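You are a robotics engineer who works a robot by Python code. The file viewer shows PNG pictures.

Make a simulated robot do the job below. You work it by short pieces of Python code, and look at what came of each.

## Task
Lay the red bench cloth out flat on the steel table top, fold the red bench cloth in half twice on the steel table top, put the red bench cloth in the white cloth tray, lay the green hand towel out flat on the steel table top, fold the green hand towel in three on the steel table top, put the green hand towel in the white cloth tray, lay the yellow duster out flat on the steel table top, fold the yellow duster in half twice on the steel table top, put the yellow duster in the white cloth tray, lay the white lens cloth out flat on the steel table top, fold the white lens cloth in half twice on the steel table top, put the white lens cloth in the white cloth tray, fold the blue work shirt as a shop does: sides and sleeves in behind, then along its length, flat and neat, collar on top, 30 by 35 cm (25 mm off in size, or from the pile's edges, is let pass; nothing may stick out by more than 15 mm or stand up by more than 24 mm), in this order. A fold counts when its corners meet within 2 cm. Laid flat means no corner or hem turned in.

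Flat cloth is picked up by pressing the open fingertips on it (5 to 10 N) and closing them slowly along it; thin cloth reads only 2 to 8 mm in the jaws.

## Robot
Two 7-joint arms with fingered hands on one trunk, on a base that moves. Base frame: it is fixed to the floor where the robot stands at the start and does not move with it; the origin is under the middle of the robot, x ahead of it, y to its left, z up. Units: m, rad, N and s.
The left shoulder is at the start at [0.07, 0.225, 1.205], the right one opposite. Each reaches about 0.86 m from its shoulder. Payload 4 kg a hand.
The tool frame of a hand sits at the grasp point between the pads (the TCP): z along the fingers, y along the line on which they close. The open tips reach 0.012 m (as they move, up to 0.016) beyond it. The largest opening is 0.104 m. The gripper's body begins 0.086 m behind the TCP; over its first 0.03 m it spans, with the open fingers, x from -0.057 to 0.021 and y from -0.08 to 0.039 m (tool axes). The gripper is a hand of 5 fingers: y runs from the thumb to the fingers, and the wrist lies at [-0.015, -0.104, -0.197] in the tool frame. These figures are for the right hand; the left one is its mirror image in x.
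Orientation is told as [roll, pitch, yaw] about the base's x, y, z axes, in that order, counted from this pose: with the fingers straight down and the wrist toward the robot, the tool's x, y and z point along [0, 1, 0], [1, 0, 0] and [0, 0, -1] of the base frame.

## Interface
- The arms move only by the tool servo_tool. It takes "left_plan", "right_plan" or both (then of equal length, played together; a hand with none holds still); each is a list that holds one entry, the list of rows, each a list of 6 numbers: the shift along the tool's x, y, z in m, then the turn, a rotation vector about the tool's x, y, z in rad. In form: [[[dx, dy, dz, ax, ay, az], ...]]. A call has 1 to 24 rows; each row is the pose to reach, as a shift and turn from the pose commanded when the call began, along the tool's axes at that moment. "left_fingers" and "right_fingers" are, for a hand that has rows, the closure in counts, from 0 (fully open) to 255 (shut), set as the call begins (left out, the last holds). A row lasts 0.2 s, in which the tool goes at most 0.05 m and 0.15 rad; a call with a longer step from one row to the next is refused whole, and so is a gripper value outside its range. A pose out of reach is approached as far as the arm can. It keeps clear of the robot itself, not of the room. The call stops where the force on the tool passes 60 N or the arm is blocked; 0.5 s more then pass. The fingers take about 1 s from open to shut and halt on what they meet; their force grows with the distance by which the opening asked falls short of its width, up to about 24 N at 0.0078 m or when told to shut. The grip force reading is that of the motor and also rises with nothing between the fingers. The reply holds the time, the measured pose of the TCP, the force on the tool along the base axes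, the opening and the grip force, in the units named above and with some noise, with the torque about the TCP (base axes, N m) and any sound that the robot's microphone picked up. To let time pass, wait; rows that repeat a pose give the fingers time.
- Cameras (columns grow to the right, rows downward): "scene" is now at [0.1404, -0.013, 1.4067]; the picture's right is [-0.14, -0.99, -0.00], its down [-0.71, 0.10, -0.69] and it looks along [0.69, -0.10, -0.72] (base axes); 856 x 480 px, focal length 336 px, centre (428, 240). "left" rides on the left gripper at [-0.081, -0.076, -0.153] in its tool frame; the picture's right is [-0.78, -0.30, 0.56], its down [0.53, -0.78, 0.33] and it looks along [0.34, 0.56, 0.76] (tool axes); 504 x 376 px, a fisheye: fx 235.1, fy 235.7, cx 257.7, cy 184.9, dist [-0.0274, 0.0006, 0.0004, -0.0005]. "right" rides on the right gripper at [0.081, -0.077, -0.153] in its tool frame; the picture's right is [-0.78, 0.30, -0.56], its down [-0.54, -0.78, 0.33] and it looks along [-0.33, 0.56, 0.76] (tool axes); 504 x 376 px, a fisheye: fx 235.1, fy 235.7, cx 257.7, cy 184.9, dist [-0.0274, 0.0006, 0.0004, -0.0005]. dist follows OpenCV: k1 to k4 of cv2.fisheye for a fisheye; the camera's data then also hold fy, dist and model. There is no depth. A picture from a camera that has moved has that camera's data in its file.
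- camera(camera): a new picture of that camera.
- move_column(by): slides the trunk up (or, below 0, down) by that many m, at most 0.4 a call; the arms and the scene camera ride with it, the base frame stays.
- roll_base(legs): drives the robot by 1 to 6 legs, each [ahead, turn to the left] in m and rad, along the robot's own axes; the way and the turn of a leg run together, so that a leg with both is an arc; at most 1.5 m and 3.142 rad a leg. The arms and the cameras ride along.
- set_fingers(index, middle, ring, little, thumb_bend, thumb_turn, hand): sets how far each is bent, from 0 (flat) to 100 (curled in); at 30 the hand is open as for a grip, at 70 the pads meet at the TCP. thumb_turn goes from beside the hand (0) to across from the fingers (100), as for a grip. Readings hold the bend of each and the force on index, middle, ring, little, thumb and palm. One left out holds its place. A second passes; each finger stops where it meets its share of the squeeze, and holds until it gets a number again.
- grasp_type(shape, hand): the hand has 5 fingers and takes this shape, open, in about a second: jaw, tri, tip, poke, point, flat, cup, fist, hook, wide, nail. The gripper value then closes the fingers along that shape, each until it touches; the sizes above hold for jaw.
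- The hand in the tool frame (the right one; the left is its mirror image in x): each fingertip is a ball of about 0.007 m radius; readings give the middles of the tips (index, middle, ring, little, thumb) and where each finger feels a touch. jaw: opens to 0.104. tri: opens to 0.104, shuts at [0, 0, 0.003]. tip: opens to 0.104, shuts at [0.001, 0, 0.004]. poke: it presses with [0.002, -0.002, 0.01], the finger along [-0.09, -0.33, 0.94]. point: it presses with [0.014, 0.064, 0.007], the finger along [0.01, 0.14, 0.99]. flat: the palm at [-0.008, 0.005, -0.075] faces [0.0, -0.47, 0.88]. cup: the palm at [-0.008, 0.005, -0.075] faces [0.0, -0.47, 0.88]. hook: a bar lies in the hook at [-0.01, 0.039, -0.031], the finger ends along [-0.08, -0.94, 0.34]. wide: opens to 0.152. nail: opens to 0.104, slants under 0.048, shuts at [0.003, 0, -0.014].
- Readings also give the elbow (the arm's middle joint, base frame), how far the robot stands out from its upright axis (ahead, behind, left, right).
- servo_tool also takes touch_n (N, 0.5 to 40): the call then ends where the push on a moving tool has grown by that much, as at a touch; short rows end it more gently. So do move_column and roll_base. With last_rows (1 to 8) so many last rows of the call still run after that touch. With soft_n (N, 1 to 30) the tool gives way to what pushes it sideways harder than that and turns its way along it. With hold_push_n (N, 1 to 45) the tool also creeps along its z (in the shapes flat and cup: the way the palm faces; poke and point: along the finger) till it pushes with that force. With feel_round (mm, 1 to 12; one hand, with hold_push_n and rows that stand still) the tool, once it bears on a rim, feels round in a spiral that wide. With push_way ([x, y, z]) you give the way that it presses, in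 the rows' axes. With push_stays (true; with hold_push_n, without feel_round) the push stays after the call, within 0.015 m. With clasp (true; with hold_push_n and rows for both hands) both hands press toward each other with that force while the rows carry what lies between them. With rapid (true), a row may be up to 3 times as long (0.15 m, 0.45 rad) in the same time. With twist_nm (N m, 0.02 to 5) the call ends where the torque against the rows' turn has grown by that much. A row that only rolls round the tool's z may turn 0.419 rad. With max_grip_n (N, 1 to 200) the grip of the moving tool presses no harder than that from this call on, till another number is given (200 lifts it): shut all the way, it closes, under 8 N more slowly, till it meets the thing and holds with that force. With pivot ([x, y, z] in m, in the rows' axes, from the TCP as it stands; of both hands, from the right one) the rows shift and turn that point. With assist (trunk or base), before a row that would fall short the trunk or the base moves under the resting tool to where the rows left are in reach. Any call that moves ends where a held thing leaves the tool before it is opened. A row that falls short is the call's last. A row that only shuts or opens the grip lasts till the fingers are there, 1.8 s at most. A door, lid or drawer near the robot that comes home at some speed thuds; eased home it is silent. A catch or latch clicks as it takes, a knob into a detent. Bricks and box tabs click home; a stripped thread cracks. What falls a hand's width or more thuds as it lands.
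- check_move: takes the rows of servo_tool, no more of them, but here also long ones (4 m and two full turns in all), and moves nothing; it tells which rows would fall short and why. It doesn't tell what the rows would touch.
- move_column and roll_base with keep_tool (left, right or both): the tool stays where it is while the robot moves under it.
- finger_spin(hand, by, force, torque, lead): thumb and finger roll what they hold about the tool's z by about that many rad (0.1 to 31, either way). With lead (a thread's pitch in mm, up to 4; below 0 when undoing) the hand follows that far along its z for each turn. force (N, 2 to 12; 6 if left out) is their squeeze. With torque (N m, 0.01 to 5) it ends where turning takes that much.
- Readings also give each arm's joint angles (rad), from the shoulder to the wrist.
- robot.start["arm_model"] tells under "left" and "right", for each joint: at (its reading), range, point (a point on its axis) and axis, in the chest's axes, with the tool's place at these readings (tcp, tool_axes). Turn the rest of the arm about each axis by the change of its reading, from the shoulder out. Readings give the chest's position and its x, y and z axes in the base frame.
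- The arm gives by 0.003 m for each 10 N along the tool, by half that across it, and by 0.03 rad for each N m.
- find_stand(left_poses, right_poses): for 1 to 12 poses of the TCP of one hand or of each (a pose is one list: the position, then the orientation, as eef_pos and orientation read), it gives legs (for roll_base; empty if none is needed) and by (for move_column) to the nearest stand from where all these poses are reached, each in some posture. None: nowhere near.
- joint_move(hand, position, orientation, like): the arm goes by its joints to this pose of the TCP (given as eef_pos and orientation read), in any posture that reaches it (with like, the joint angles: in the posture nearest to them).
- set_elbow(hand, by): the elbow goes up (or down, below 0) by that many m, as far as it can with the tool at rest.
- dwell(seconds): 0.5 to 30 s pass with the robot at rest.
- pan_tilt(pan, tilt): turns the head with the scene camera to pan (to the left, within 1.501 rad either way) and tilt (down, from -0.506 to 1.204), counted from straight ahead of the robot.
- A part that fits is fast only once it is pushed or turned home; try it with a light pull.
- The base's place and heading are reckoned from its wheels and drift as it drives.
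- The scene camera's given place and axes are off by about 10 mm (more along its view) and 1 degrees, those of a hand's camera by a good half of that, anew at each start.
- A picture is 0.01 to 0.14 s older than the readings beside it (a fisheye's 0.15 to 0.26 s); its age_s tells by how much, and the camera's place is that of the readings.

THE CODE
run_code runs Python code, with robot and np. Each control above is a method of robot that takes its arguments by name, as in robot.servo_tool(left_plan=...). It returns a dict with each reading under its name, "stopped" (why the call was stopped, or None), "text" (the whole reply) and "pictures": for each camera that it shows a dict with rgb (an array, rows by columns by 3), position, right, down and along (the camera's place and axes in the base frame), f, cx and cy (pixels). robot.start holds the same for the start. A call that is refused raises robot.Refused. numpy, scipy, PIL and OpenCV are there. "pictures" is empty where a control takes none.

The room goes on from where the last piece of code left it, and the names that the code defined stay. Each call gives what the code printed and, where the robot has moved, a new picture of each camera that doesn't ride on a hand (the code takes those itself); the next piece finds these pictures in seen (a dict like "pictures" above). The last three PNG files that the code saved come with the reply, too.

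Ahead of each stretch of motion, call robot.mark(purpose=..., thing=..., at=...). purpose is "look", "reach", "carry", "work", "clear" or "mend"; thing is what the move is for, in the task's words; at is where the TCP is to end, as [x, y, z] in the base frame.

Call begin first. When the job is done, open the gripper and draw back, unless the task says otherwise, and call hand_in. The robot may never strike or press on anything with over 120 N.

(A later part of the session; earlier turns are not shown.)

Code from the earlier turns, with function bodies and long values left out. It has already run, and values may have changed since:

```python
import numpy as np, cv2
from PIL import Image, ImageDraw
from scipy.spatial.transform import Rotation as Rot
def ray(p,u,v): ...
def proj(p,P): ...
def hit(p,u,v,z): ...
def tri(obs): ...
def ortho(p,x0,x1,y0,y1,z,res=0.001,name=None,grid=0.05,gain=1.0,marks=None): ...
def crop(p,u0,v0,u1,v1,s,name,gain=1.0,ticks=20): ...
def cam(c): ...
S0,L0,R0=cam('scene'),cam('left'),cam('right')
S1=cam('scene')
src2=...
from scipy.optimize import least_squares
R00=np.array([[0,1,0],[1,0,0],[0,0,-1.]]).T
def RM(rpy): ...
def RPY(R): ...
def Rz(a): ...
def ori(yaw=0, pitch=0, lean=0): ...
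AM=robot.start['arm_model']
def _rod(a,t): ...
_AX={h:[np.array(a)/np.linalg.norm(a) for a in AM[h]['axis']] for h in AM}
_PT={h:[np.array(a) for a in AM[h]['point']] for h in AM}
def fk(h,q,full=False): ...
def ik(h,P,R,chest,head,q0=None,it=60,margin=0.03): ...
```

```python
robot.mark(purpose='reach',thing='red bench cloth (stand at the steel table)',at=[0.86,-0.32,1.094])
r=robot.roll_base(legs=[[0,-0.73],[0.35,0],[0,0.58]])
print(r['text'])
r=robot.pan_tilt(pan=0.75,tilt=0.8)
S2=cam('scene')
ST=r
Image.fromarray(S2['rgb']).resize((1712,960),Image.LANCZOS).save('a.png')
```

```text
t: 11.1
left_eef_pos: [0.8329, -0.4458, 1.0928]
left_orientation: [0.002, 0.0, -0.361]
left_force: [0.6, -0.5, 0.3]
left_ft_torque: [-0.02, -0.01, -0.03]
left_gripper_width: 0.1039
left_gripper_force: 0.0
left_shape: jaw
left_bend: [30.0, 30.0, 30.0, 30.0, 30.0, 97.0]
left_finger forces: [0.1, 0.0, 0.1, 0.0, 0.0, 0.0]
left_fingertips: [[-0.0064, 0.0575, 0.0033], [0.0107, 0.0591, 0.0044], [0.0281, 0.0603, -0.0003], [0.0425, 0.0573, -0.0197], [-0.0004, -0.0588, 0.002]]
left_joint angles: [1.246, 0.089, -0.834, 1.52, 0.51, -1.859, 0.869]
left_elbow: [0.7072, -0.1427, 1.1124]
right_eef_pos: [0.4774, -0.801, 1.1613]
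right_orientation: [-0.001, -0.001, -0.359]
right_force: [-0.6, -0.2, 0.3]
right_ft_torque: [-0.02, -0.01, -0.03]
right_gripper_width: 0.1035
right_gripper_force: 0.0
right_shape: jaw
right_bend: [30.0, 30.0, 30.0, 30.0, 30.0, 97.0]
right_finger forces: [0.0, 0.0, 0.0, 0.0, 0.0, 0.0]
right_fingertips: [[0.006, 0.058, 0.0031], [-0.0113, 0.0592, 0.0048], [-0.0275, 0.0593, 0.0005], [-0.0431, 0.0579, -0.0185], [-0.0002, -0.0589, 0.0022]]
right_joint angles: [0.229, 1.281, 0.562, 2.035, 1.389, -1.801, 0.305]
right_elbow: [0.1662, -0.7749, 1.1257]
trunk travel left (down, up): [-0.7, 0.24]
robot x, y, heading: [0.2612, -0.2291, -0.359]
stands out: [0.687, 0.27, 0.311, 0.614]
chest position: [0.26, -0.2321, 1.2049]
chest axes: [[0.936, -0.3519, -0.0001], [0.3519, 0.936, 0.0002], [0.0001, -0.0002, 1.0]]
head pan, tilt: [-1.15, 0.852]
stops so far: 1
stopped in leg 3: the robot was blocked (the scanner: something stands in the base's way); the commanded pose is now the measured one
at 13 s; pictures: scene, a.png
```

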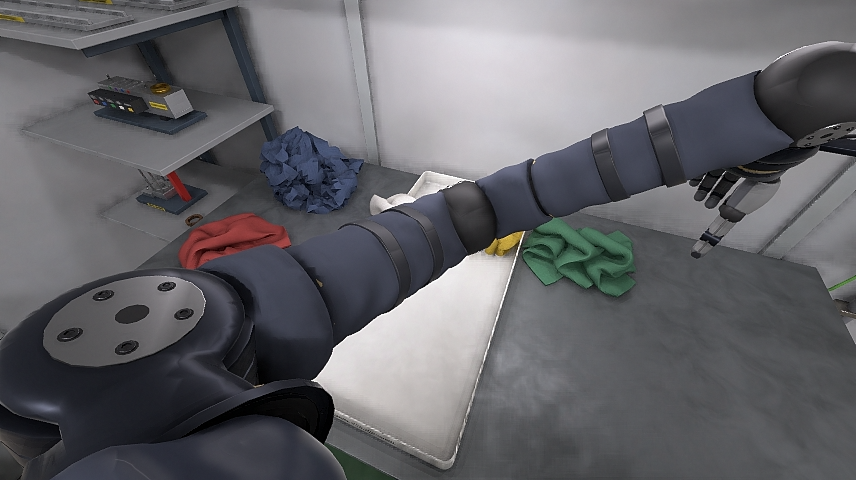

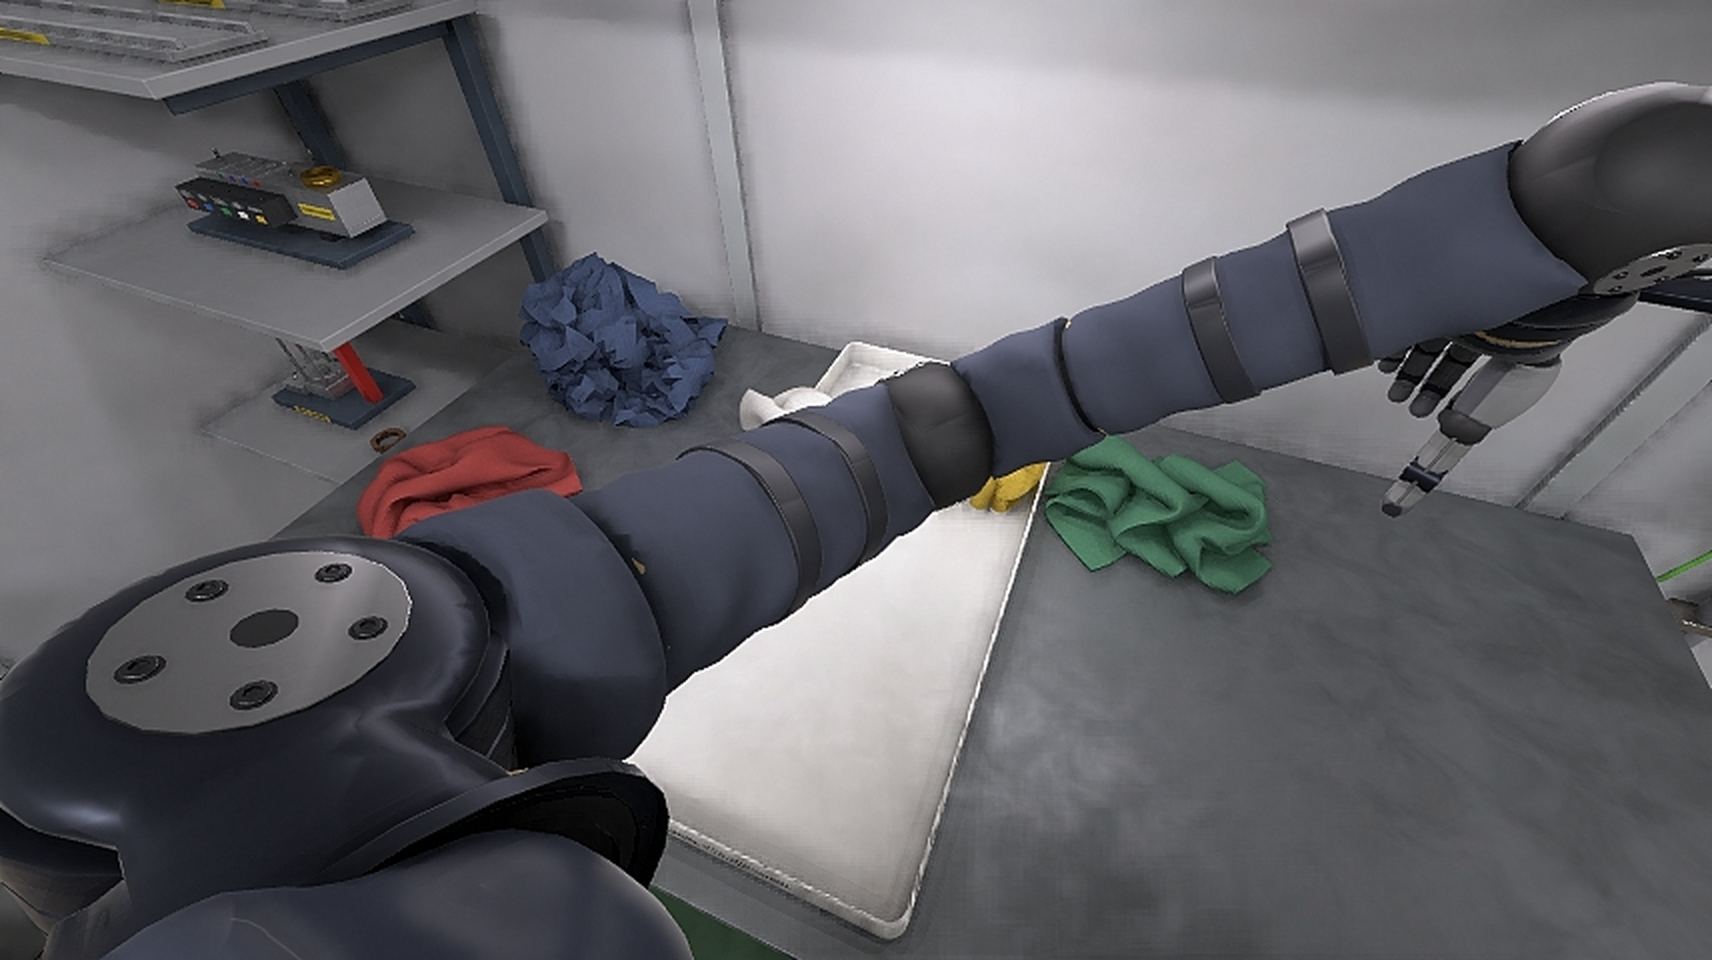

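```python
src3=r'''
from scipy.spatial.transform import Slerp
from scipy.interpolate import PchipInterpolator
CMD={}
LOG=[]
def upd(r):
    global ST
    ST=r; return r
def meas(h,r=None):
    r=r or ST; return np.array(r[h+'_eef_pos']),RM(r[h+'_orientation'])
def sync(h=None):
    for k in ([h] if h else ['left','right']): CMD[k]=meas(k)
def brief(r,hs=('left','right')):
    for h in hs:
        print(h,'p',r[h+'_eef_pos'],'o',r[h+'_orientation'],'F',r[h+'_force'],'w',r[h+'_gripper_width'],'gf',r[h+'_gripper_force'],'ff',r[h+'_finger forces'],'el',r[h+'_elbow'])
    extra=[l for l in r['text'].split('\n') if not l.split(':')[0] in r and l.strip() and not l.startswith('stops so far')]
    print('t',r['t'],'stopped',r['stopped'],extra if extra else '')
def rel(P0,R0,P,R): return [float(v) for v in np.r_[R0.T@(np.array(P)-P0),Rot.from_matrix(R0.T@R).as_rotvec()]]
def _curve(start,wps,smooth):
    Ps=[np.array(start[0],float)];Rs=[start[1]]
    for w in wps:
        if isinstance(w,tuple): P,R=w
        else: P,R=w,None
        Ps.append(np.array(P,float) if P is not None else Ps[-1]); Rs.append(R if R is not None else Rs[-1])
    return np.array(Ps),Rs
def plan(hw,v=0.04,w=0.12,smooth=True,ease=True,start=None,n=None):
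    # hw: {hand:[waypoints]} all with the same count; returns {hand:[(P,R)...]}
    C={h:_curve((start or CMD)[h],hw[h],smooth) for h in hw}
    m=len(next(iter(hw.values())))
    seg=np.zeros(m)
    for h,(Ps,Rs) in C.items():
        for i in range(m):
            seg[i]=max(seg[i],np.linalg.norm(Ps[i+1]-Ps[i])/v,np.linalg.norm(Rot.from_matrix(Rs[i].T@Rs[i+1]).as_rotvec())/w,1e-3)
    T=np.r_[0,np.cumsum(seg)]
    N=n or max(1,int(np.ceil(T[-1]))+(2 if ease and T[-1]>2 else 0))
    while True:
        if ease and N>=4:
            wt=np.ones(N); wt[0]=wt[-1]=0.35; wt[1]=wt[-2]=0.75
        else: wt=np.ones(N)
        ts=np.minimum(np.cumsum(wt)/wt.sum()*T[-1],T[-1])
        out={};ok=True
        for h,(Ps,Rs) in C.items():
            if smooth and m>1: PP=PchipInterpolator(T,Ps)(ts)
            else: PP=np.stack([np.interp(ts,T,Ps[:,k]) for k in range(3)],-1)
            RR=Slerp(T,Rot.from_matrix(np.array(Rs)))(ts).as_matrix()
            out[h]=list(zip(PP,RR))
            if np.linalg.norm(np.diff(np.vstack([Ps[0],PP]),axis=0),axis=1).max()>0.049: ok=False
            RA=[Rs[0]]+list(RR)
            if max(np.linalg.norm(Rot.from_matrix(RA[i].T@RA[i+1]).as_rotvec()) for i in range(N))>0.14: ok=False
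        if ok: return out
        N+=1
def run(pl,fingers=None,quiet=False,**kw):
    N=len(next(iter(pl.values()))); k=int(np.ceil(N/24)); b=np.linspace(0,N,k+1).astype(int)
    for j in range(k):
        a={}
        for h in pl:
            a[h+'_plan']=[[rel(*CMD[h],P,R) for P,R in pl[h][b[j]:b[j+1]]]]
            if fingers and h in fingers and j==0: a[h+'_fingers']=int(fingers[h])
        r=upd(robot.servo_tool(**a,**kw))
        bad=False
        for h in pl:
            CMD[h]=pl[h][b[j+1]-1]
            P,R=meas(h)
            e=np.linalg.norm(P-CMD[h][0]); er=np.linalg.norm(Rot.from_matrix(R.T@CMD[h][1]).as_rotvec())
            if r['stopped'] or 'hold_push_n' in kw or 'commanded pose is now' in r['text']: CMD[h]=(P,R)
            elif e>0.008 or er>0.06: print('SHORT',h,round(e,4),round(er,3)); CMD[h]=(P,R); bad=True
        if r['stopped'] or bad: break
    if not quiet or r['stopped'] or bad: brief(r,list(pl))
    r['bad']=bad
    return r
def go(left=None,right=None,fingers=None,v=0.04,w=0.12,smooth=True,ease=True,quiet=False,n=None,**kw):
    hw={}
    if left is not None: hw['left']=left
    if right is not None: hw['right']=right
    return run(plan(hw,v,w,smooth,ease,n=n),fingers,quiet,**kw)
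def check(left=None,right=None):
    a={}
    for h,wps in (('left',left),('right',right)):
        if wps is None: continue
        Ps,Rs=_curve(CMD[h],wps,False)
        a[h+'_plan']=[[rel(*CMD[h],P,R) for P,R in zip(Ps[1:],Rs[1:])]]
    r=robot.check_move(**a); print(r['text'][-900:]); return r
def cnt(wd): return int(np.clip(round(255*(1-wd/0.104)),0,255))
def chest(): return np.array(ST['chest position']),ST['robot x, y, heading'][2]
def reach(h,P,R):
    c,hd=chest(); q,e,el=ik(h,P,R,c,hd); return e<2e-3
def tips(h,r=None):
    r=r or ST; P,R=meas(h,r); return P+np.array(r[h+'_fingertips'])@R.T
'''
open('h3.py','w').write(src3); exec(src3)
sync()
crop(S2,160,190,320,290,6,'a.png')
crop(L0,135,230,225,330,8,'b.png')
r=check(left=[([0.72,0.0,1.08],ori(0.0)),([0.68,0.30,1.0],ori(0.5))])
print(r.keys())
print(hit(S2,291,246,0.81),hit(S2,285,227,0.82))
```

```text
left hand would fall short: row 1, 2 (row 1: joint 4 at its end (1 is at the shoulder); short by 0.058 m and 0.052 rad; another posture of the arm reaches the last pose; with assist the robot looks for a place from which the rows are in reach)
left fingertips at the last pose, as now bent (base frame): [[0.731, 0.322, 0.997], [0.723, 0.338, 0.996], [0.716, 0.353, 1.0], [0.706, 0.365, 1.019], [0.625, 0.271, 0.998]]
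dict_keys(['stopped', 'text', 'left hand would fall short', 'left fingertips at the last pose, as now bent (base frame)', 'pictures'])
[0.781  0.3073 0.81  ] [0.8224 0.3551 0.82  ]
at 13 s; pictures: scene, a.png, b.png
```

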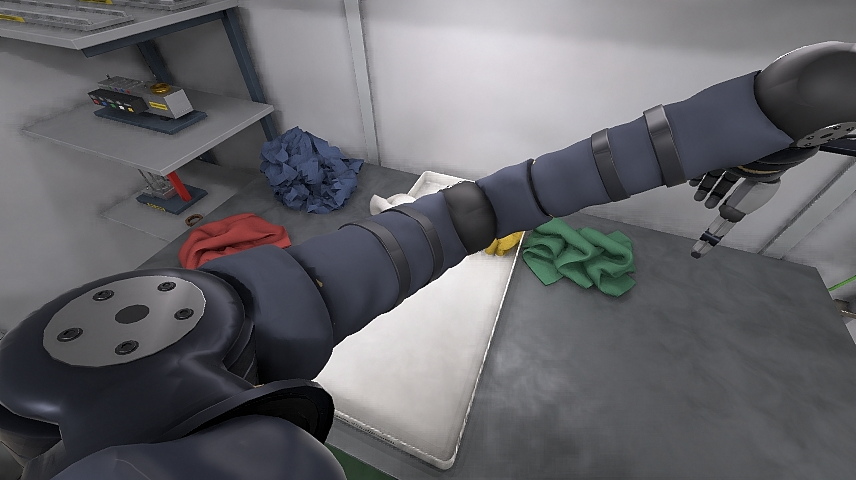

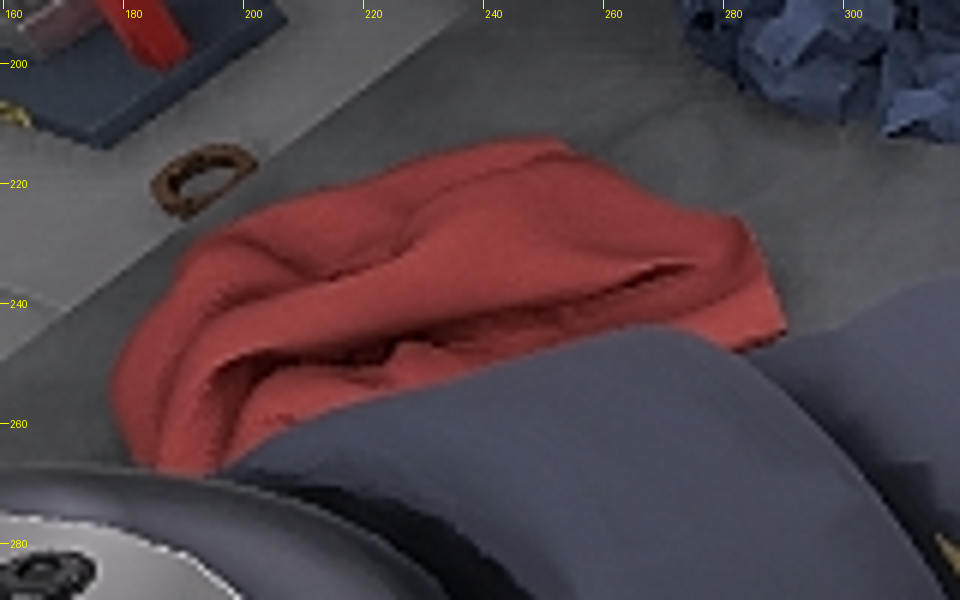

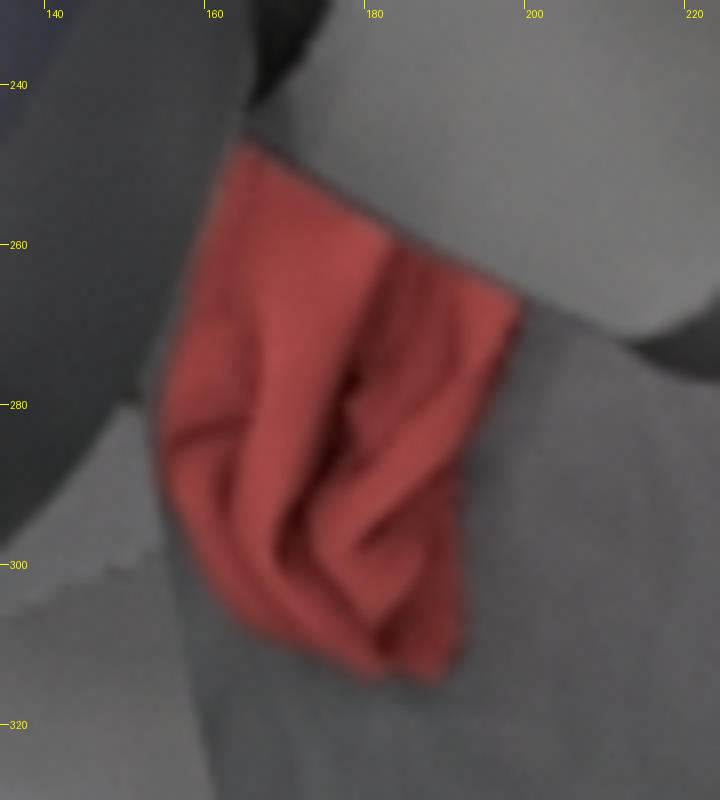

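```python
wp=[([0.91,-0.2,1.07],ori(-0.15)),([0.89,0.08,1.02],ori(0.25)),([0.765,0.28,0.95],ori(0.6))]
r=check(left=wp)
if 'left hand would fall short' not in r or not r['left hand would fall short'] or 'row' not in str(r['left hand would fall short']):
    robot.mark(purpose='reach',thing='red bench cloth',at=[0.765,0.28,0.95])
    go(left=wp)
    r=upd(robot.grasp_type(shape='tri',hand='left'))
    print(r['left_fingertips'],r['left_bend'])
    L1=cam('left');S3=cam('scene')
    crop(L1,0,0,504,376,2,'a.png')
```

```text
every row is in reach
left fingertips at the last pose, as now bent (base frame): [[0.813, 0.308, 0.947], [0.804, 0.322, 0.946], [0.795, 0.337, 0.95], [0.784, 0.347, 0.969], [0.713, 0.246, 0.948]]
left p [0.7589, 0.2807, 0.9497] o [-0.008, 0.0, 0.603] F [0.5, -0.3, 1.0] w 0.1039 gf 0.1 ff [0.0, 0.0, 0.0, 0.0, 0.0, 0.0] el [0.391, 0.2183, 1.0027]
t 18.1 stopped None 
[[-0.0088, 0.0582, 0.0031], [0.0094, 0.0591, 0.0042], [0.0255, -0.0081, -0.0485], [0.0364, -0.0091, -0.0558], [-0.0004, -0.0588, 0.002]] [31.0, 30.0, 91.0, 92.0, 30.0, 97.0]
at 19 s; pictures: scene, a.png
```

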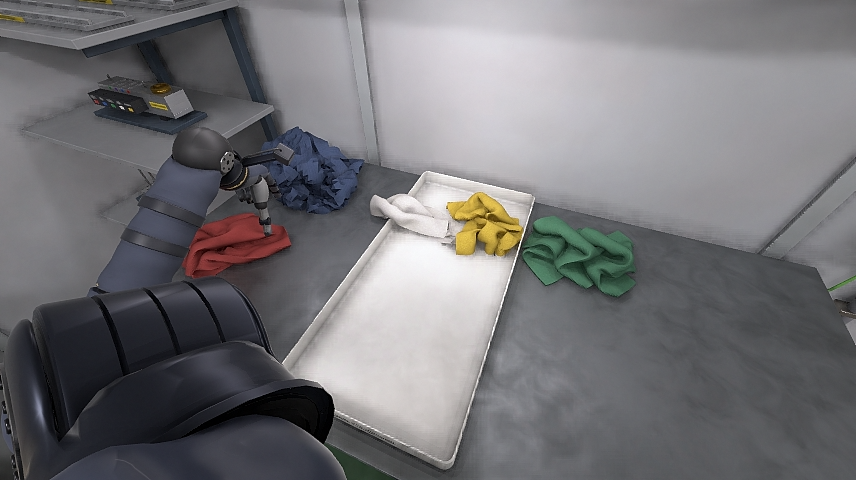

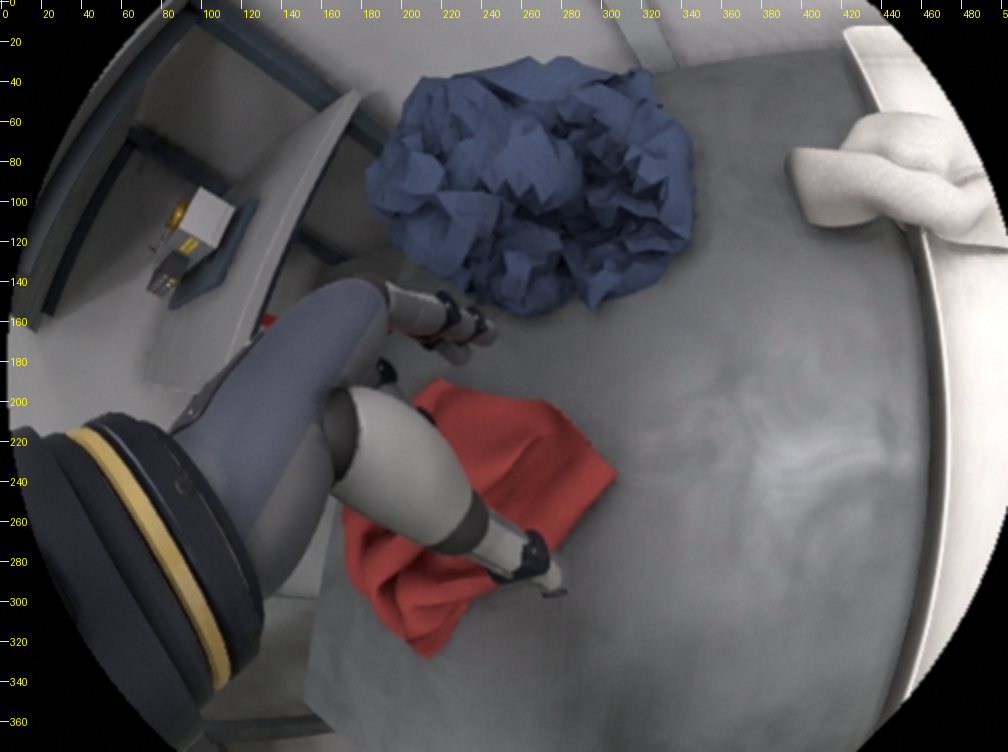

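```python
sync()
print(tri([(L1,307.5,237),(S3,291,246),(S0,267.5,229.5)]))
print(tri([(L1,307.5,237),(S3,291,246)]))
print('L1 tips',proj(L1,tips('left')))
print('S3 tips',proj(S3,tips('left')))
ortho(L1,0.55,0.95,0.2,0.65,0.81,res=0.0006,name='a.png')
crop(S3,170,170,320,290,6,'b.png')
print(tri([(L1,421,15),(S3,425,171)]))
```

```text
(array([0.7673, 0.2853, 0.8391]), [0.0031, 0.0044, 0.0051])
(array([0.7685, 0.2878, 0.8306]), [0.0021, 0.0021])
L1 tips [[247.7064 169.8575]
 [233.7208 180.1817]
 [192.1471 241.5462]
 [174.8726 247.2375]
 [283.0551 297.3789]]
S3 tips [[282.8607 194.2358]
 [274.4352 195.4862]
 [253.2824 196.273 ]
 [245.7961 194.349 ]
 [273.1795 230.7494]]
(array([1.1088, 0.0912, 0.8771]), [0.0005, 0.0005])
at 19 s; pictures: a.png, b.png
```

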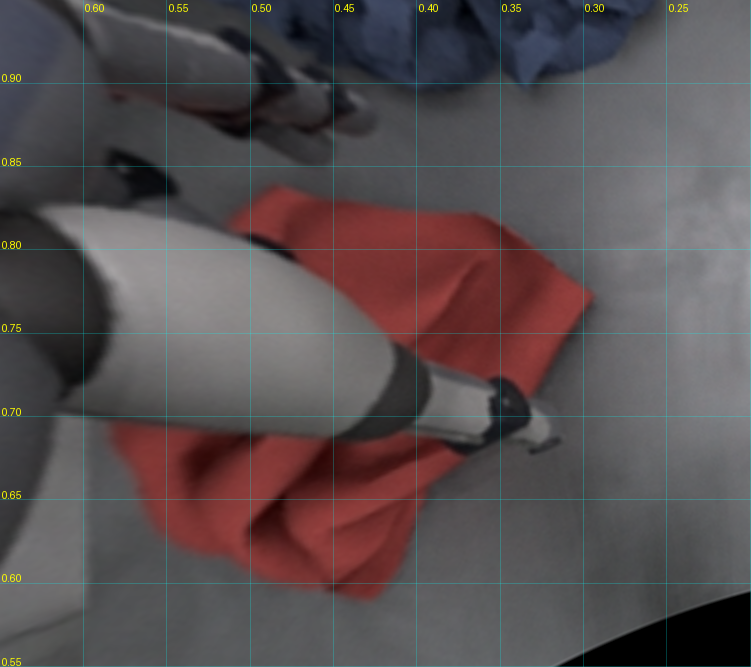

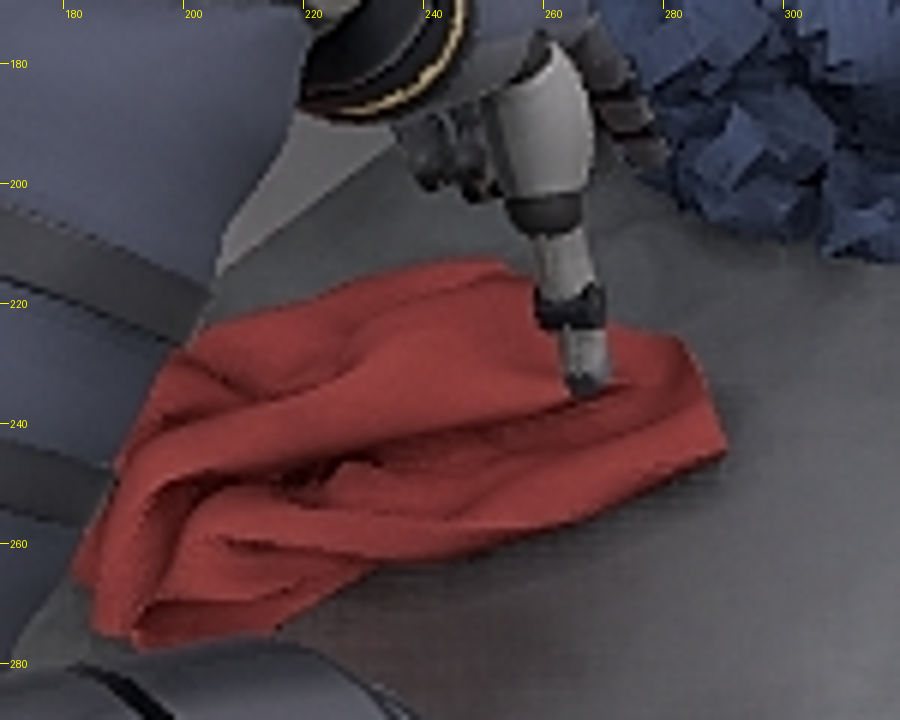

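```python
def montage(items,name,half=14,s=7,cols=6,gain=1.3):
    W=(2*half+1)*s; rows=-(-len(items)//cols)
    M=Image.new('RGB',(cols*(W+4),rows*(W+4))); 
    for i,(p,uv,lab) in enumerate(items):
        u,v=int(round(uv[0])),int(round(uv[1]))
        a=np.pad(p['rgb'],((half+60,half+60),(half+60,half+60),(0,0)))[v+60:v+60+2*half+1,u+60:u+60+2*half+1]
        a=np.clip(a.astype(float)*gain,0,255).astype(np.uint8)
        I=Image.fromarray(a).resize((W,W),Image.BICUBIC); D=ImageDraw.Draw(I,'RGBA')
        for k in range(-10,11,5):
            for l in range(-10,11,5):
                c=(half+.5+k)*s; rr=(half+.5+l)*s; D.ellipse([c-1,rr-1,c+1,rr+1],fill=(0,255,255,200) if (k or l) else (255,0,255,255))
        D.text((2,2),'%s %d,%d'%(lab,u,v),fill=(255,255,0,255))
        M.paste(I,((i%cols)*(W+4),(i//cols)*(W+4)))
    M.save(name)
ST3=ST
R1=cam('right')
TL0=tips('left',robot.start);TR0=tips('right',robot.start);TL3=tips('left',ST3)
TL2=np.array([0.8329,-0.4458,1.0928])+np.array(robot.start['left_fingertips'])@RM([0.002,0,-0.361]).T
FO=[(S0,TL0[4],'S0 Lth'),(S0,TR0[4],'S0 Rth'),(S0,TR0[0],'S0 Rix'),(S1,TR0[4],'S1 Rth'),(S1,TR0[0],'S1 Rix'),(S2,TL2[4],'S2 Lth'),(S3,TL3[4],'S3 Lth'),(S3,TL3[0],'S3 Lix'),
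(L1,TL3[0],'L1 ix'),(L1,TL3[1],'L1 mid'),(L1,TL3[4],'L1 th'),(L0,TL0[4],'L0 th'),(R0,TR0[0],'R0 ix'),(R0,TR0[1],'R0 mid'),(R0,TR0[2],'R0 ring'),(R0,TR0[4],'R0 th'),(L0,TL0[1],'L0 mid'),(L0,TL0[2],'L0 ring')]
montage([(p,proj(p,P),l) for p,P,l in FO],'a.png',half=17,s=6,gain=1.5)
for p,P,l in FO: print(l,proj(p,P).round(1), round(0.007*p['f']/np.linalg.norm(P-p['position']),1))
crop(R1,0,0,504,376,2,'b.png',gain=1.5)
```

```text
S0 Lth [382.1 191.8] 4.5
S0 Rth [809.1 222.9] 4.3
S0 Rix [722.7 163.9] 3.9
S1 Rth [369.5 115.6] 4.5
S1 Rix [300.4 102.1] 4.0
S2 Lth [702.5 257.3] 4.3
S3 Lth [273.2 230.7] 3.2
S3 Lix [282.9 194.2] 2.9
L1 ix [247.7 169.9] 7.5
L1 mid [233.7 180.2] 7.3
L1 th [283.1 297.4] 9.4
L0 th [283.  297.7] 9.4
R0 ix [269.4 171.3] 7.5
R0 mid [282.3 181.1] 7.3
R0 ring [297.2 188.4] 7.1
R0 th [232.3 298.1] 9.4
L0 mid [232.6 180.6] 7.3
L0 ring [216.3 187.7] 7.1
at 19 s; pictures: a.png, b.png
```

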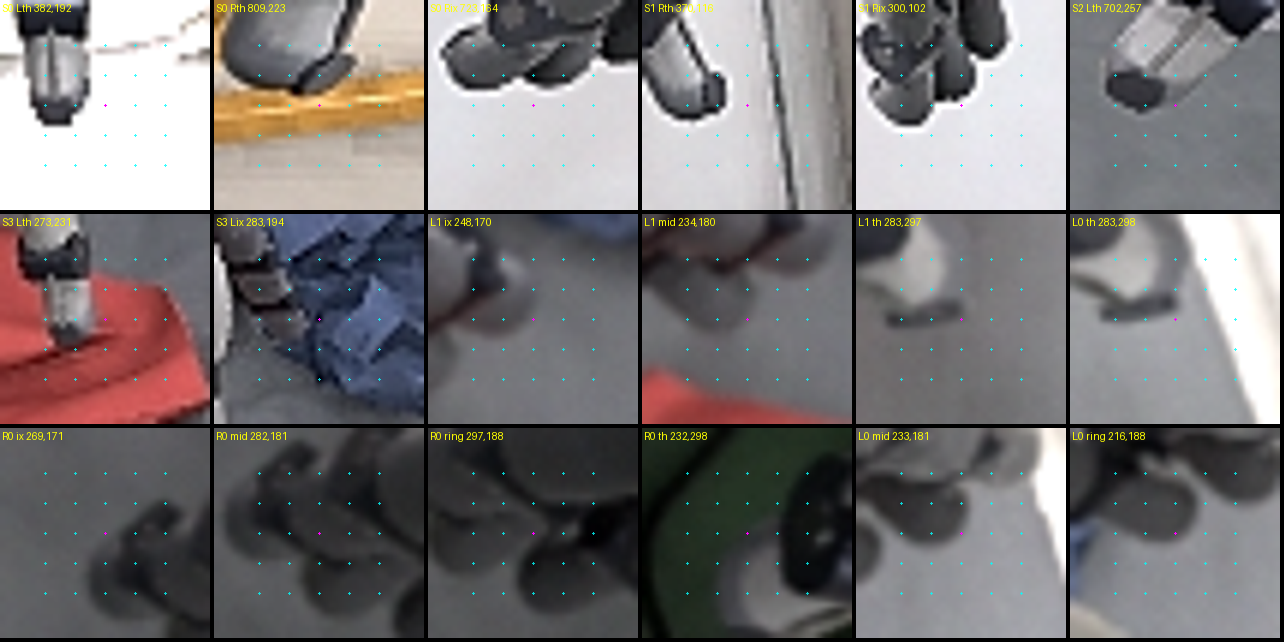

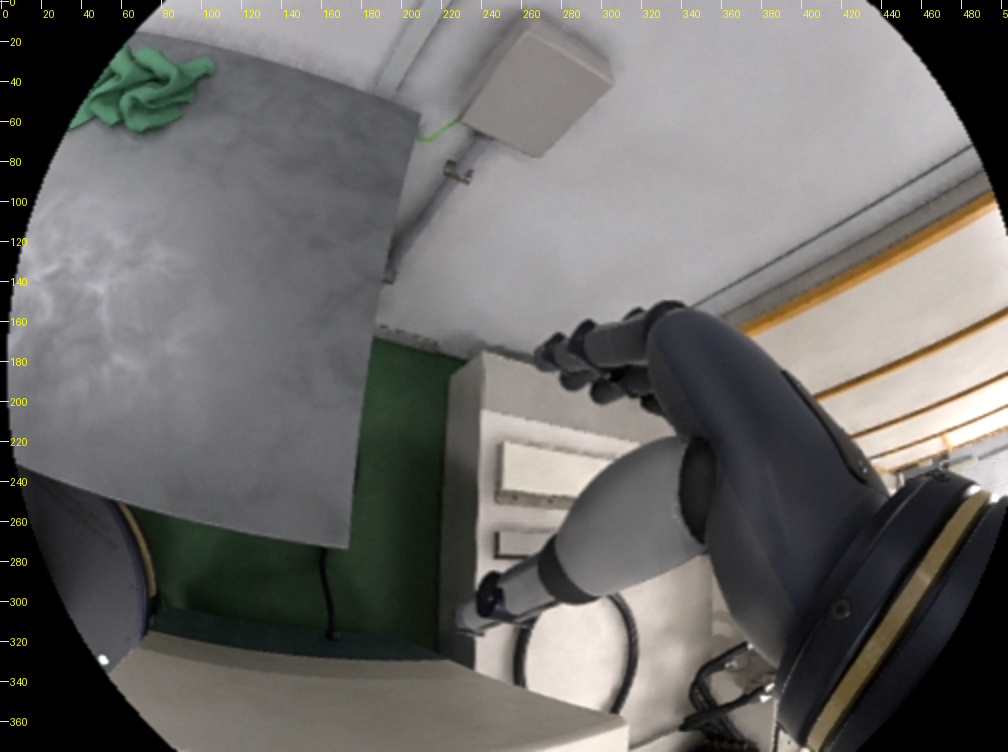

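```python
from scipy.ndimage import map_coordinates, gaussian_filter
PIC={'S0':(S0,'scene',0),'S1':(S1,'scene',0),'S3':(S3,'scene',1),'S2':(S2,'scene',1),'L0':(L0,'left',0),'L1':(L1,'left',1),'R0':(R0,'right',0),'R1':(R1,'right',1)}
FT=[('S0',TL0[4],374,190.8),('S0',TR0[4],803,215.2),('S0',TR0[0],713.8,156.8),('S1',TR0[4],360.5,113.8),('S1',TR0[0],291.2,101.2),('S2',TL2[4],696.5,253.2),('S3',TL3[4],267,232.3),('S3',TL3[0],277.7,194.5),
('L1',TL3[0],241.2,165.5),('L1',TL3[1],228.3,175.3),('L1',TL3[4],274.8,288.8),('R0',TR0[0],273.2,178.3),('R0',TR0[1],285.8,187.8),('R0',TR0[2],301.2,194.8),('R0',TR0[4],236.2,306.7),('L0',TL0[1],227.8,176.5),('L0',TL0[2],213.2,183)]
def corr(p,e):
    A=np.array([p['right'],p['down'],p['along']]).T
    q=dict(p); q['position']=np.array(p['position'])+A@e[3:6]
    B=A@Rot.from_rotvec(e[:3]).as_matrix(); q['right'],q['down'],q['along']=B.T
    return q
CI={'scene':0,'left':1,'right':2}
def camx(k,x,base=True):
    p,c,s=PIC[k]; q=corr(p,x[6*CI[c]:6*CI[c]+6])
    if s==0 and base:
        Rb=Rz(x[20]); q['position']=Rb@q['position']+np.r_[x[18:20],0]
        for a in('right','down','along'): q[a]=Rb@q[a]
    return q
def tline(x,name,t):
    x0,x1,y0,y1,z,yw=x[21:27]; t=np.asarray(t,float)
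    if name=='F': P=np.stack([x0+0*t,t,z+0*t],-1)
    if name=='B': P=np.stack([x1+0*t,t,z+0*t],-1)
    if name=='R': P=np.stack([t,y0+0*t,z+0*t],-1)
    if name=='L': P=np.stack([t,y1+0*t,z+0*t],-1)
    return P@Rz(yw).T
FP=[[('L1',307.5,237),('S3',291,246),('S0',267.5,229.5)],[('S0',482.5,183.5),('L0',379,80),('R0',200,82),('S3',546,285.5)]]
ES=[]
def res(x):
    r=[]
    for k,P,u,v in FT: r+=list((proj(camx(k,x,False),P)-[u,v])/1.0)
    for k,nm,ts,uv in ES:
        q=camx(k,x); a=proj(q,tline(x,nm,ts)); b=proj(q,tline(x,nm,ts+0.002)); d=b-a; d/=np.linalg.norm(d,axis=1)[:,None]
        r+=list(((uv-a)[:,0]*d[:,1]-(uv-a)[:,1]*d[:,0])/1.0)
    for obs in FP:
        cs=[(camx(k,x),u,v) for k,u,v in obs]; X,_=tri(cs)
        for q,u,v in cs: r+=list((proj(q,X)-[u,v])/1.0)
    sig=np.r_[[0.012]*3,0.006,0.006,0.012,([0.008]*3+[0.004]*3)*2,0.005,0.005,0.008,0.05,0.05,0.05,0.05,0.03,0.02]
    r+=list((x-XP)/sig)
    return np.array(r)
XP=np.r_[np.zeros(21),0.47,1.2,-0.85,0.61,0.80,0]
x=least_squares(res,XP,loss='soft_l1').x
SEG={'S0':{'B':(-0.82,-0.52),'R':(0.52,1.0)},'S1':{'B':(-0.8,-0.5),'R':(0.5,0.95),'F':(-0.82,-0.45)},'S3':{'B':(-0.8,-0.25),'R':(0.95,1.18)},
'L0':{'F':(-0.2,0.25),'B':(-0.5,-0.25),'L':(0.5,0.68)},'L1':{'B':(0.14,0.25),'L':(0.52,0.62)},'R0':{'F':(-0.7,0.0),'B':(-0.72,-0.25),'R':(0.95,1.15)},'R1':{'F':(-0.83,-0.4),'B':(-0.78,-0.35),'R':(0.5,1.15)}}
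for rng in (7,3):
    ES=[]
    for k,d in SEG.items():
        g=gaussian_filter(PIC[k][0]['rgb'].astype(float).mean(2),0.7); q=camx(k,x)
        for nm,(a,b) in d.items():
            ts=np.linspace(a,b,8); A=proj(q,tline(x,nm,ts)); Bp=proj(q,tline(x,nm,ts+0.002)); dd=Bp-A; dd/=np.linalg.norm(dd,axis=1)[:,None]; nn=np.c_[-dd[:,1],dd[:,0]]
            s=np.arange(-rng,rng+.01,0.1); uv=[]
            for i in range(8):
                pr=np.mean([map_coordinates(g,[A[i,1]+s*nn[i,1]+o*dd[i,1],A[i,0]+s*nn[i,0]+o*dd[i,0]],order=3,mode='nearest') for o in(-2,0,2)],0)
                uv.append(A[i]+s[np.argmax(np.abs(np.gradient(pr)))]*nn[i])
            ES.append((k,nm,ts,np.array(uv)))
    x=least_squares(res,x,loss='soft_l1').x
print(x[:18].reshape(3,6),x[18:21],x[21:])
r=res(x); print(r[:34].round(1)); o=34
for k,nm,ts,uv in ES: print(k,nm,r[o:o+8].round(1)); o+=8
print(r[o:-27].round(1))
for obs in FP: print(tri([(camx(k,x),u,v) for k,u,v in obs]))
```

```text
[[ 0.0091 -0.0026  0.0098  0.0124  0.0073  0.0034]
 [ 0.     -0.0013 -0.0037  0.0059  0.0044 -0.0057]
 [ 0.0108  0.0009  0.0081 -0.0033 -0.0043  0.0013]] [-0.0063 -0.0029 -0.0043] [ 0.458   1.1539 -0.8236  0.5637  0.8284 -0.0036]
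[ 0.1 -0.4 -0.4  0.1  1.8  1.2 -0.2 -0.   0.3  0.2 -0.1 -1.2  0.1 -0.7
 -0.4  0.9  1.   0.1  0.4  0.4 -0.3  0.4 -0.5  0.  -0.2  0.  -0.6  0.2
  1.4 -0.  -0.1 -0.4 -1.3  0. ]
S0 B [ 0.1  0.1  0.2  0.2  0.2  0.1  0.1 -0. ]
S0 R [-0.2 -0.2 -0.2 -0.3 -0.2 -0.2 -0.3 -1.2]
S1 B [ 0.1 -0.1 -0.  -0.   0.  -0.1 -0.1 -0.2]
S1 R [0.5 0.5 0.3 0.3 0.2 0.2 0.1 0.1]
S1 F [ 1.1 -0.4  1.3 -0.6 -0.7 -0.7 -0.8 -1. ]
S3 B [ 0.4 -0.   0.3  0.1  0.   0.  -0.2 -0.2]
S3 R [-2.4  0.1  0.1  0.8 -0.1 -0.  -0.   2.5]
L0 F [ 0.1  0.   0.2  0.1  0.   0.1 -0.  -0.1]
L0 B [-0.   0.  -0.   0.   0.1 -0.   0.  -0. ]
L0 L [-0.2 -0.1 -0.1 -0.2 -0.1 -0.1 -0.1 -0. ]
L1 B [ 0.  -0.1 -0.  -0.1 -0.1 -0.1  0.  -0.4]
L1 L [ 0.2  0.3  0.3  0.4 -2.   0.1 -0.   0.2]
R0 F [-1.5  1.6  1.2  0.6  1.8 -0.3 -0.8 -0.9]
R0 B [-0.1 -0.2 -0.2 -0.2 -0.1 -0.3 -0.3 -0.2]
R0 R [ 2.3  0.7  2.8  2.1 -0.1 -0.4 -0.2 -0.3]
R1 F [-0.6  0.9  0.6  0.3 -0.  -0.5 -0.6  0.6]
R1 B [0.1 0.2 0.2 0.2 0.2 0.2 0.1 0. ]
R1 R [ 0.1 -1.2 -3.7 -2.2 -5.   1.2  1.4  1.6]
[ 1.2 -0.6 -0.7 -0.   0.  -0.  -0.4  0.3 -0.2 -1.6 -0.5  0.3 -0.1  0.5]
(array([0.7647, 0.2702, 0.8457]), [0.0015, 0.0015, 0.0])
(array([ 0.874 , -0.2893,  0.8355]), [0.0015, 0.0039, 0.0017, 0.0012])
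at 19 s; pictures: none, as the robot has not moved
```

```python
XC=x.copy()
def cam(c):
    p=robot.camera(camera=c)['pictures'][c]; q=corr(p,XC[6*CI[c]:6*CI[c]+6]); q['raw']=p; q['name']=c; return q
ortho(camx('L1',XC),0.66,0.86,0.2,0.42,0.845,res=0.0004,name='a.png',grid=0.02)
robot.mark(purpose='reach',thing='red bench cloth, corner',at=[0.762,0.296,0.842])
go(left=[([0.762,0.296,0.872],ori(0.2))],fingers={'left':cnt(0.046)},v=0.03)
sync()
L2=cam('left'); crop(L2,160,130,380,330,4,'b.png')
print(ST['left_fingertips'])
```

```text
left p [0.7645, 0.2951, 0.8708] o [0.001, 0.003, 0.2] F [-0.3, -0.3, 0.5] w 0.0455 gf 0.0 ff [0.0, 0.0, 0.0, 0.1, 0.1, 0.0] el [0.3668, 0.2073, 0.9975]
t 20.7 stopped None 
[[-0.0087, 0.0303, 0.0042], [0.0089, 0.0295, 0.0043], [0.0252, -0.0084, -0.0551], [0.0373, -0.0077, -0.0624], [0.0006, -0.0297, 0.0032]]
at 21 s; pictures: scene, a.png, b.png
```

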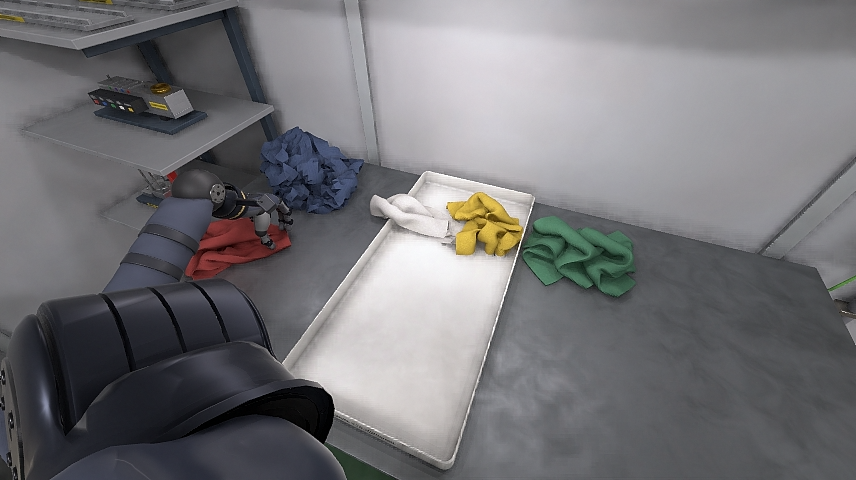

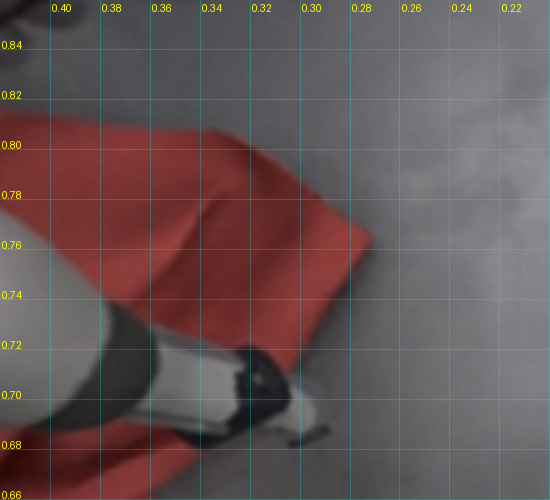

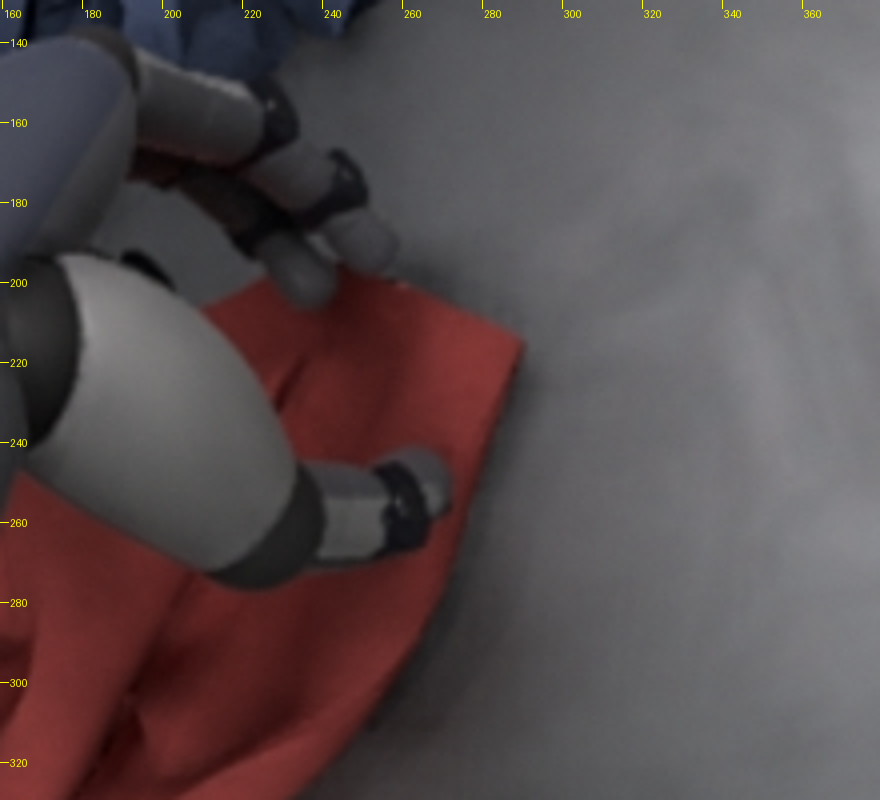

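```python
print(tri([(L2,290.5,215.5),(camx('L1',XC),307.5,237),(camx('S3',XC),291,246)]))
r=go(left=[([0.758,0.296,0.825],ori(0.2))],v=0.006,ease=False,touch_n=4)
def press_close(hs,F=6,close=255,rows=5,pre=2,**kw):
    z=[0.]*6
    if pre:
        r=upd(robot.servo_tool(**{h+'_plan':[[z]*pre] for h in hs},hold_push_n=F)); brief(r,hs)
    r=upd(robot.servo_tool(**{h+'_plan':[[z]*rows] for h in hs},**{h+'_fingers':close for h in hs},hold_push_n=F,**kw)); brief(r,hs)
    for h in hs: sync(h)
    return r
if r['stopped']:
    r=press_close(['left'],pre=0)
    print(r['left_fingertips'])
L3=cam('left'); crop(L3,160,130,380,330,4,'b.png')
```

```text
(array([0.7653, 0.2699, 0.8464]), [0.0017, 0.002, 0.0014])
left p [0.7621, 0.2961, 0.8526] o [0.003, -0.004, 0.2] F [0.7, -0.6, 1.2] w 0.0465 gf 0.0 ff [0.1, 0.0, 0.1, 0.1, 0.0, 0.0] el [0.3663, 0.2021, 0.9893]
t 22.5 stopped stopped in row 6 (left hand): the force on the tool changed by as much as was asked; the commanded pose now lies on the row's line, as far along as the tool got 
left p [0.7607, 0.2955, 0.8525] o [0.005, -0.005, 0.2] F [0.9, 0.2, 8.2] w 0.0041 gf 0.1 ff [0.9, 0.1, 0.0, 0.0, 0.1, 0.1] el [0.3641, 0.2025, 0.9895]
t 24.7 stopped None 
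[[-0.0088, 0.006, 0.005], [0.008, 0.0067, 0.005], [0.0252, -0.0084, -0.0551], [0.0373, -0.0077, -0.0624], [0.001, -0.0145, 0.0032]]
at 25 s; pictures: scene, b.png
```

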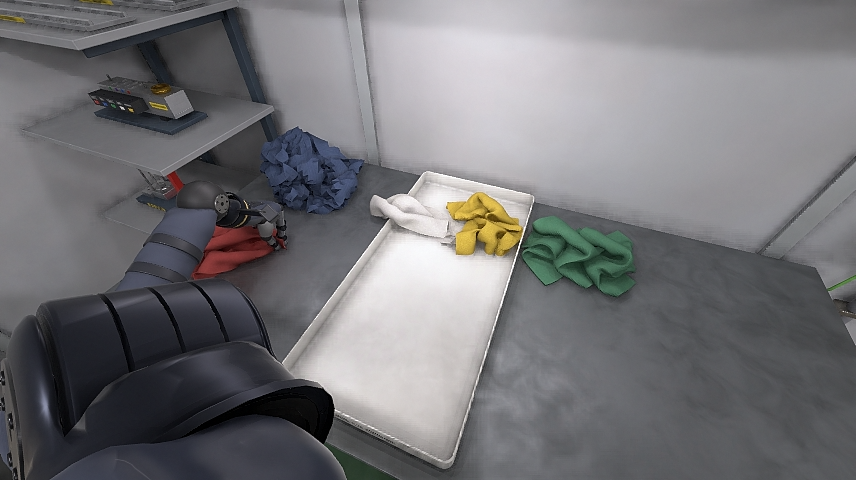

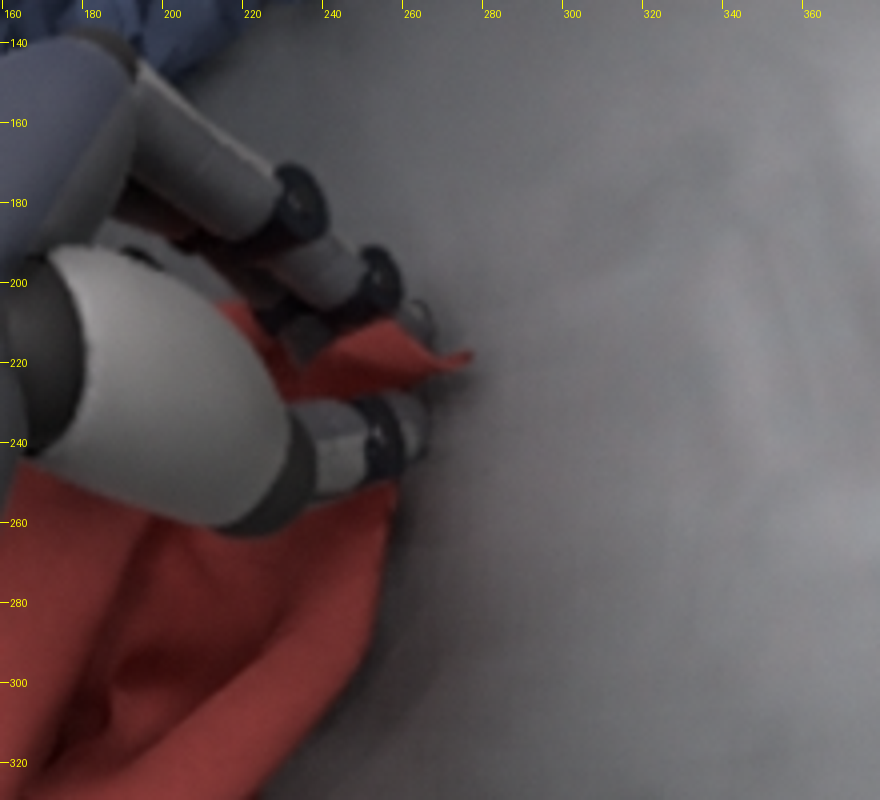

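```python
robot.mark(purpose='carry',thing='red bench cloth',at=[0.80,0.27,1.08])
r=go(left=[([0.762,0.296,0.88],ori(0.2)),([0.80,0.27,1.08],ori(0.2,-0.35))],v=0.03)
sync()
L3=cam('left'); crop(L3,0,0,504,376,2,'b.png')
print(r['left_fingertips'])
```

```text
left p [0.8017, 0.2731, 1.0748] o [-0.005, -0.347, 0.205] F [-0.1, 0.4, 0.5] w 0.0 gf 23.9 ff [0.0, 0.0, 0.1, 0.0, 0.0, 0.0] el [0.4008, 0.2305, 1.0229]
t 28.1 stopped None 
[[-0.009, 0.0009, 0.0043], [0.0075, 0.0028, 0.0025], [0.0255, -0.004, -0.066], [0.037, -0.0044, -0.0706], [0.0001, -0.011, 0.0034]]
at 29 s; pictures: scene, b.png
```

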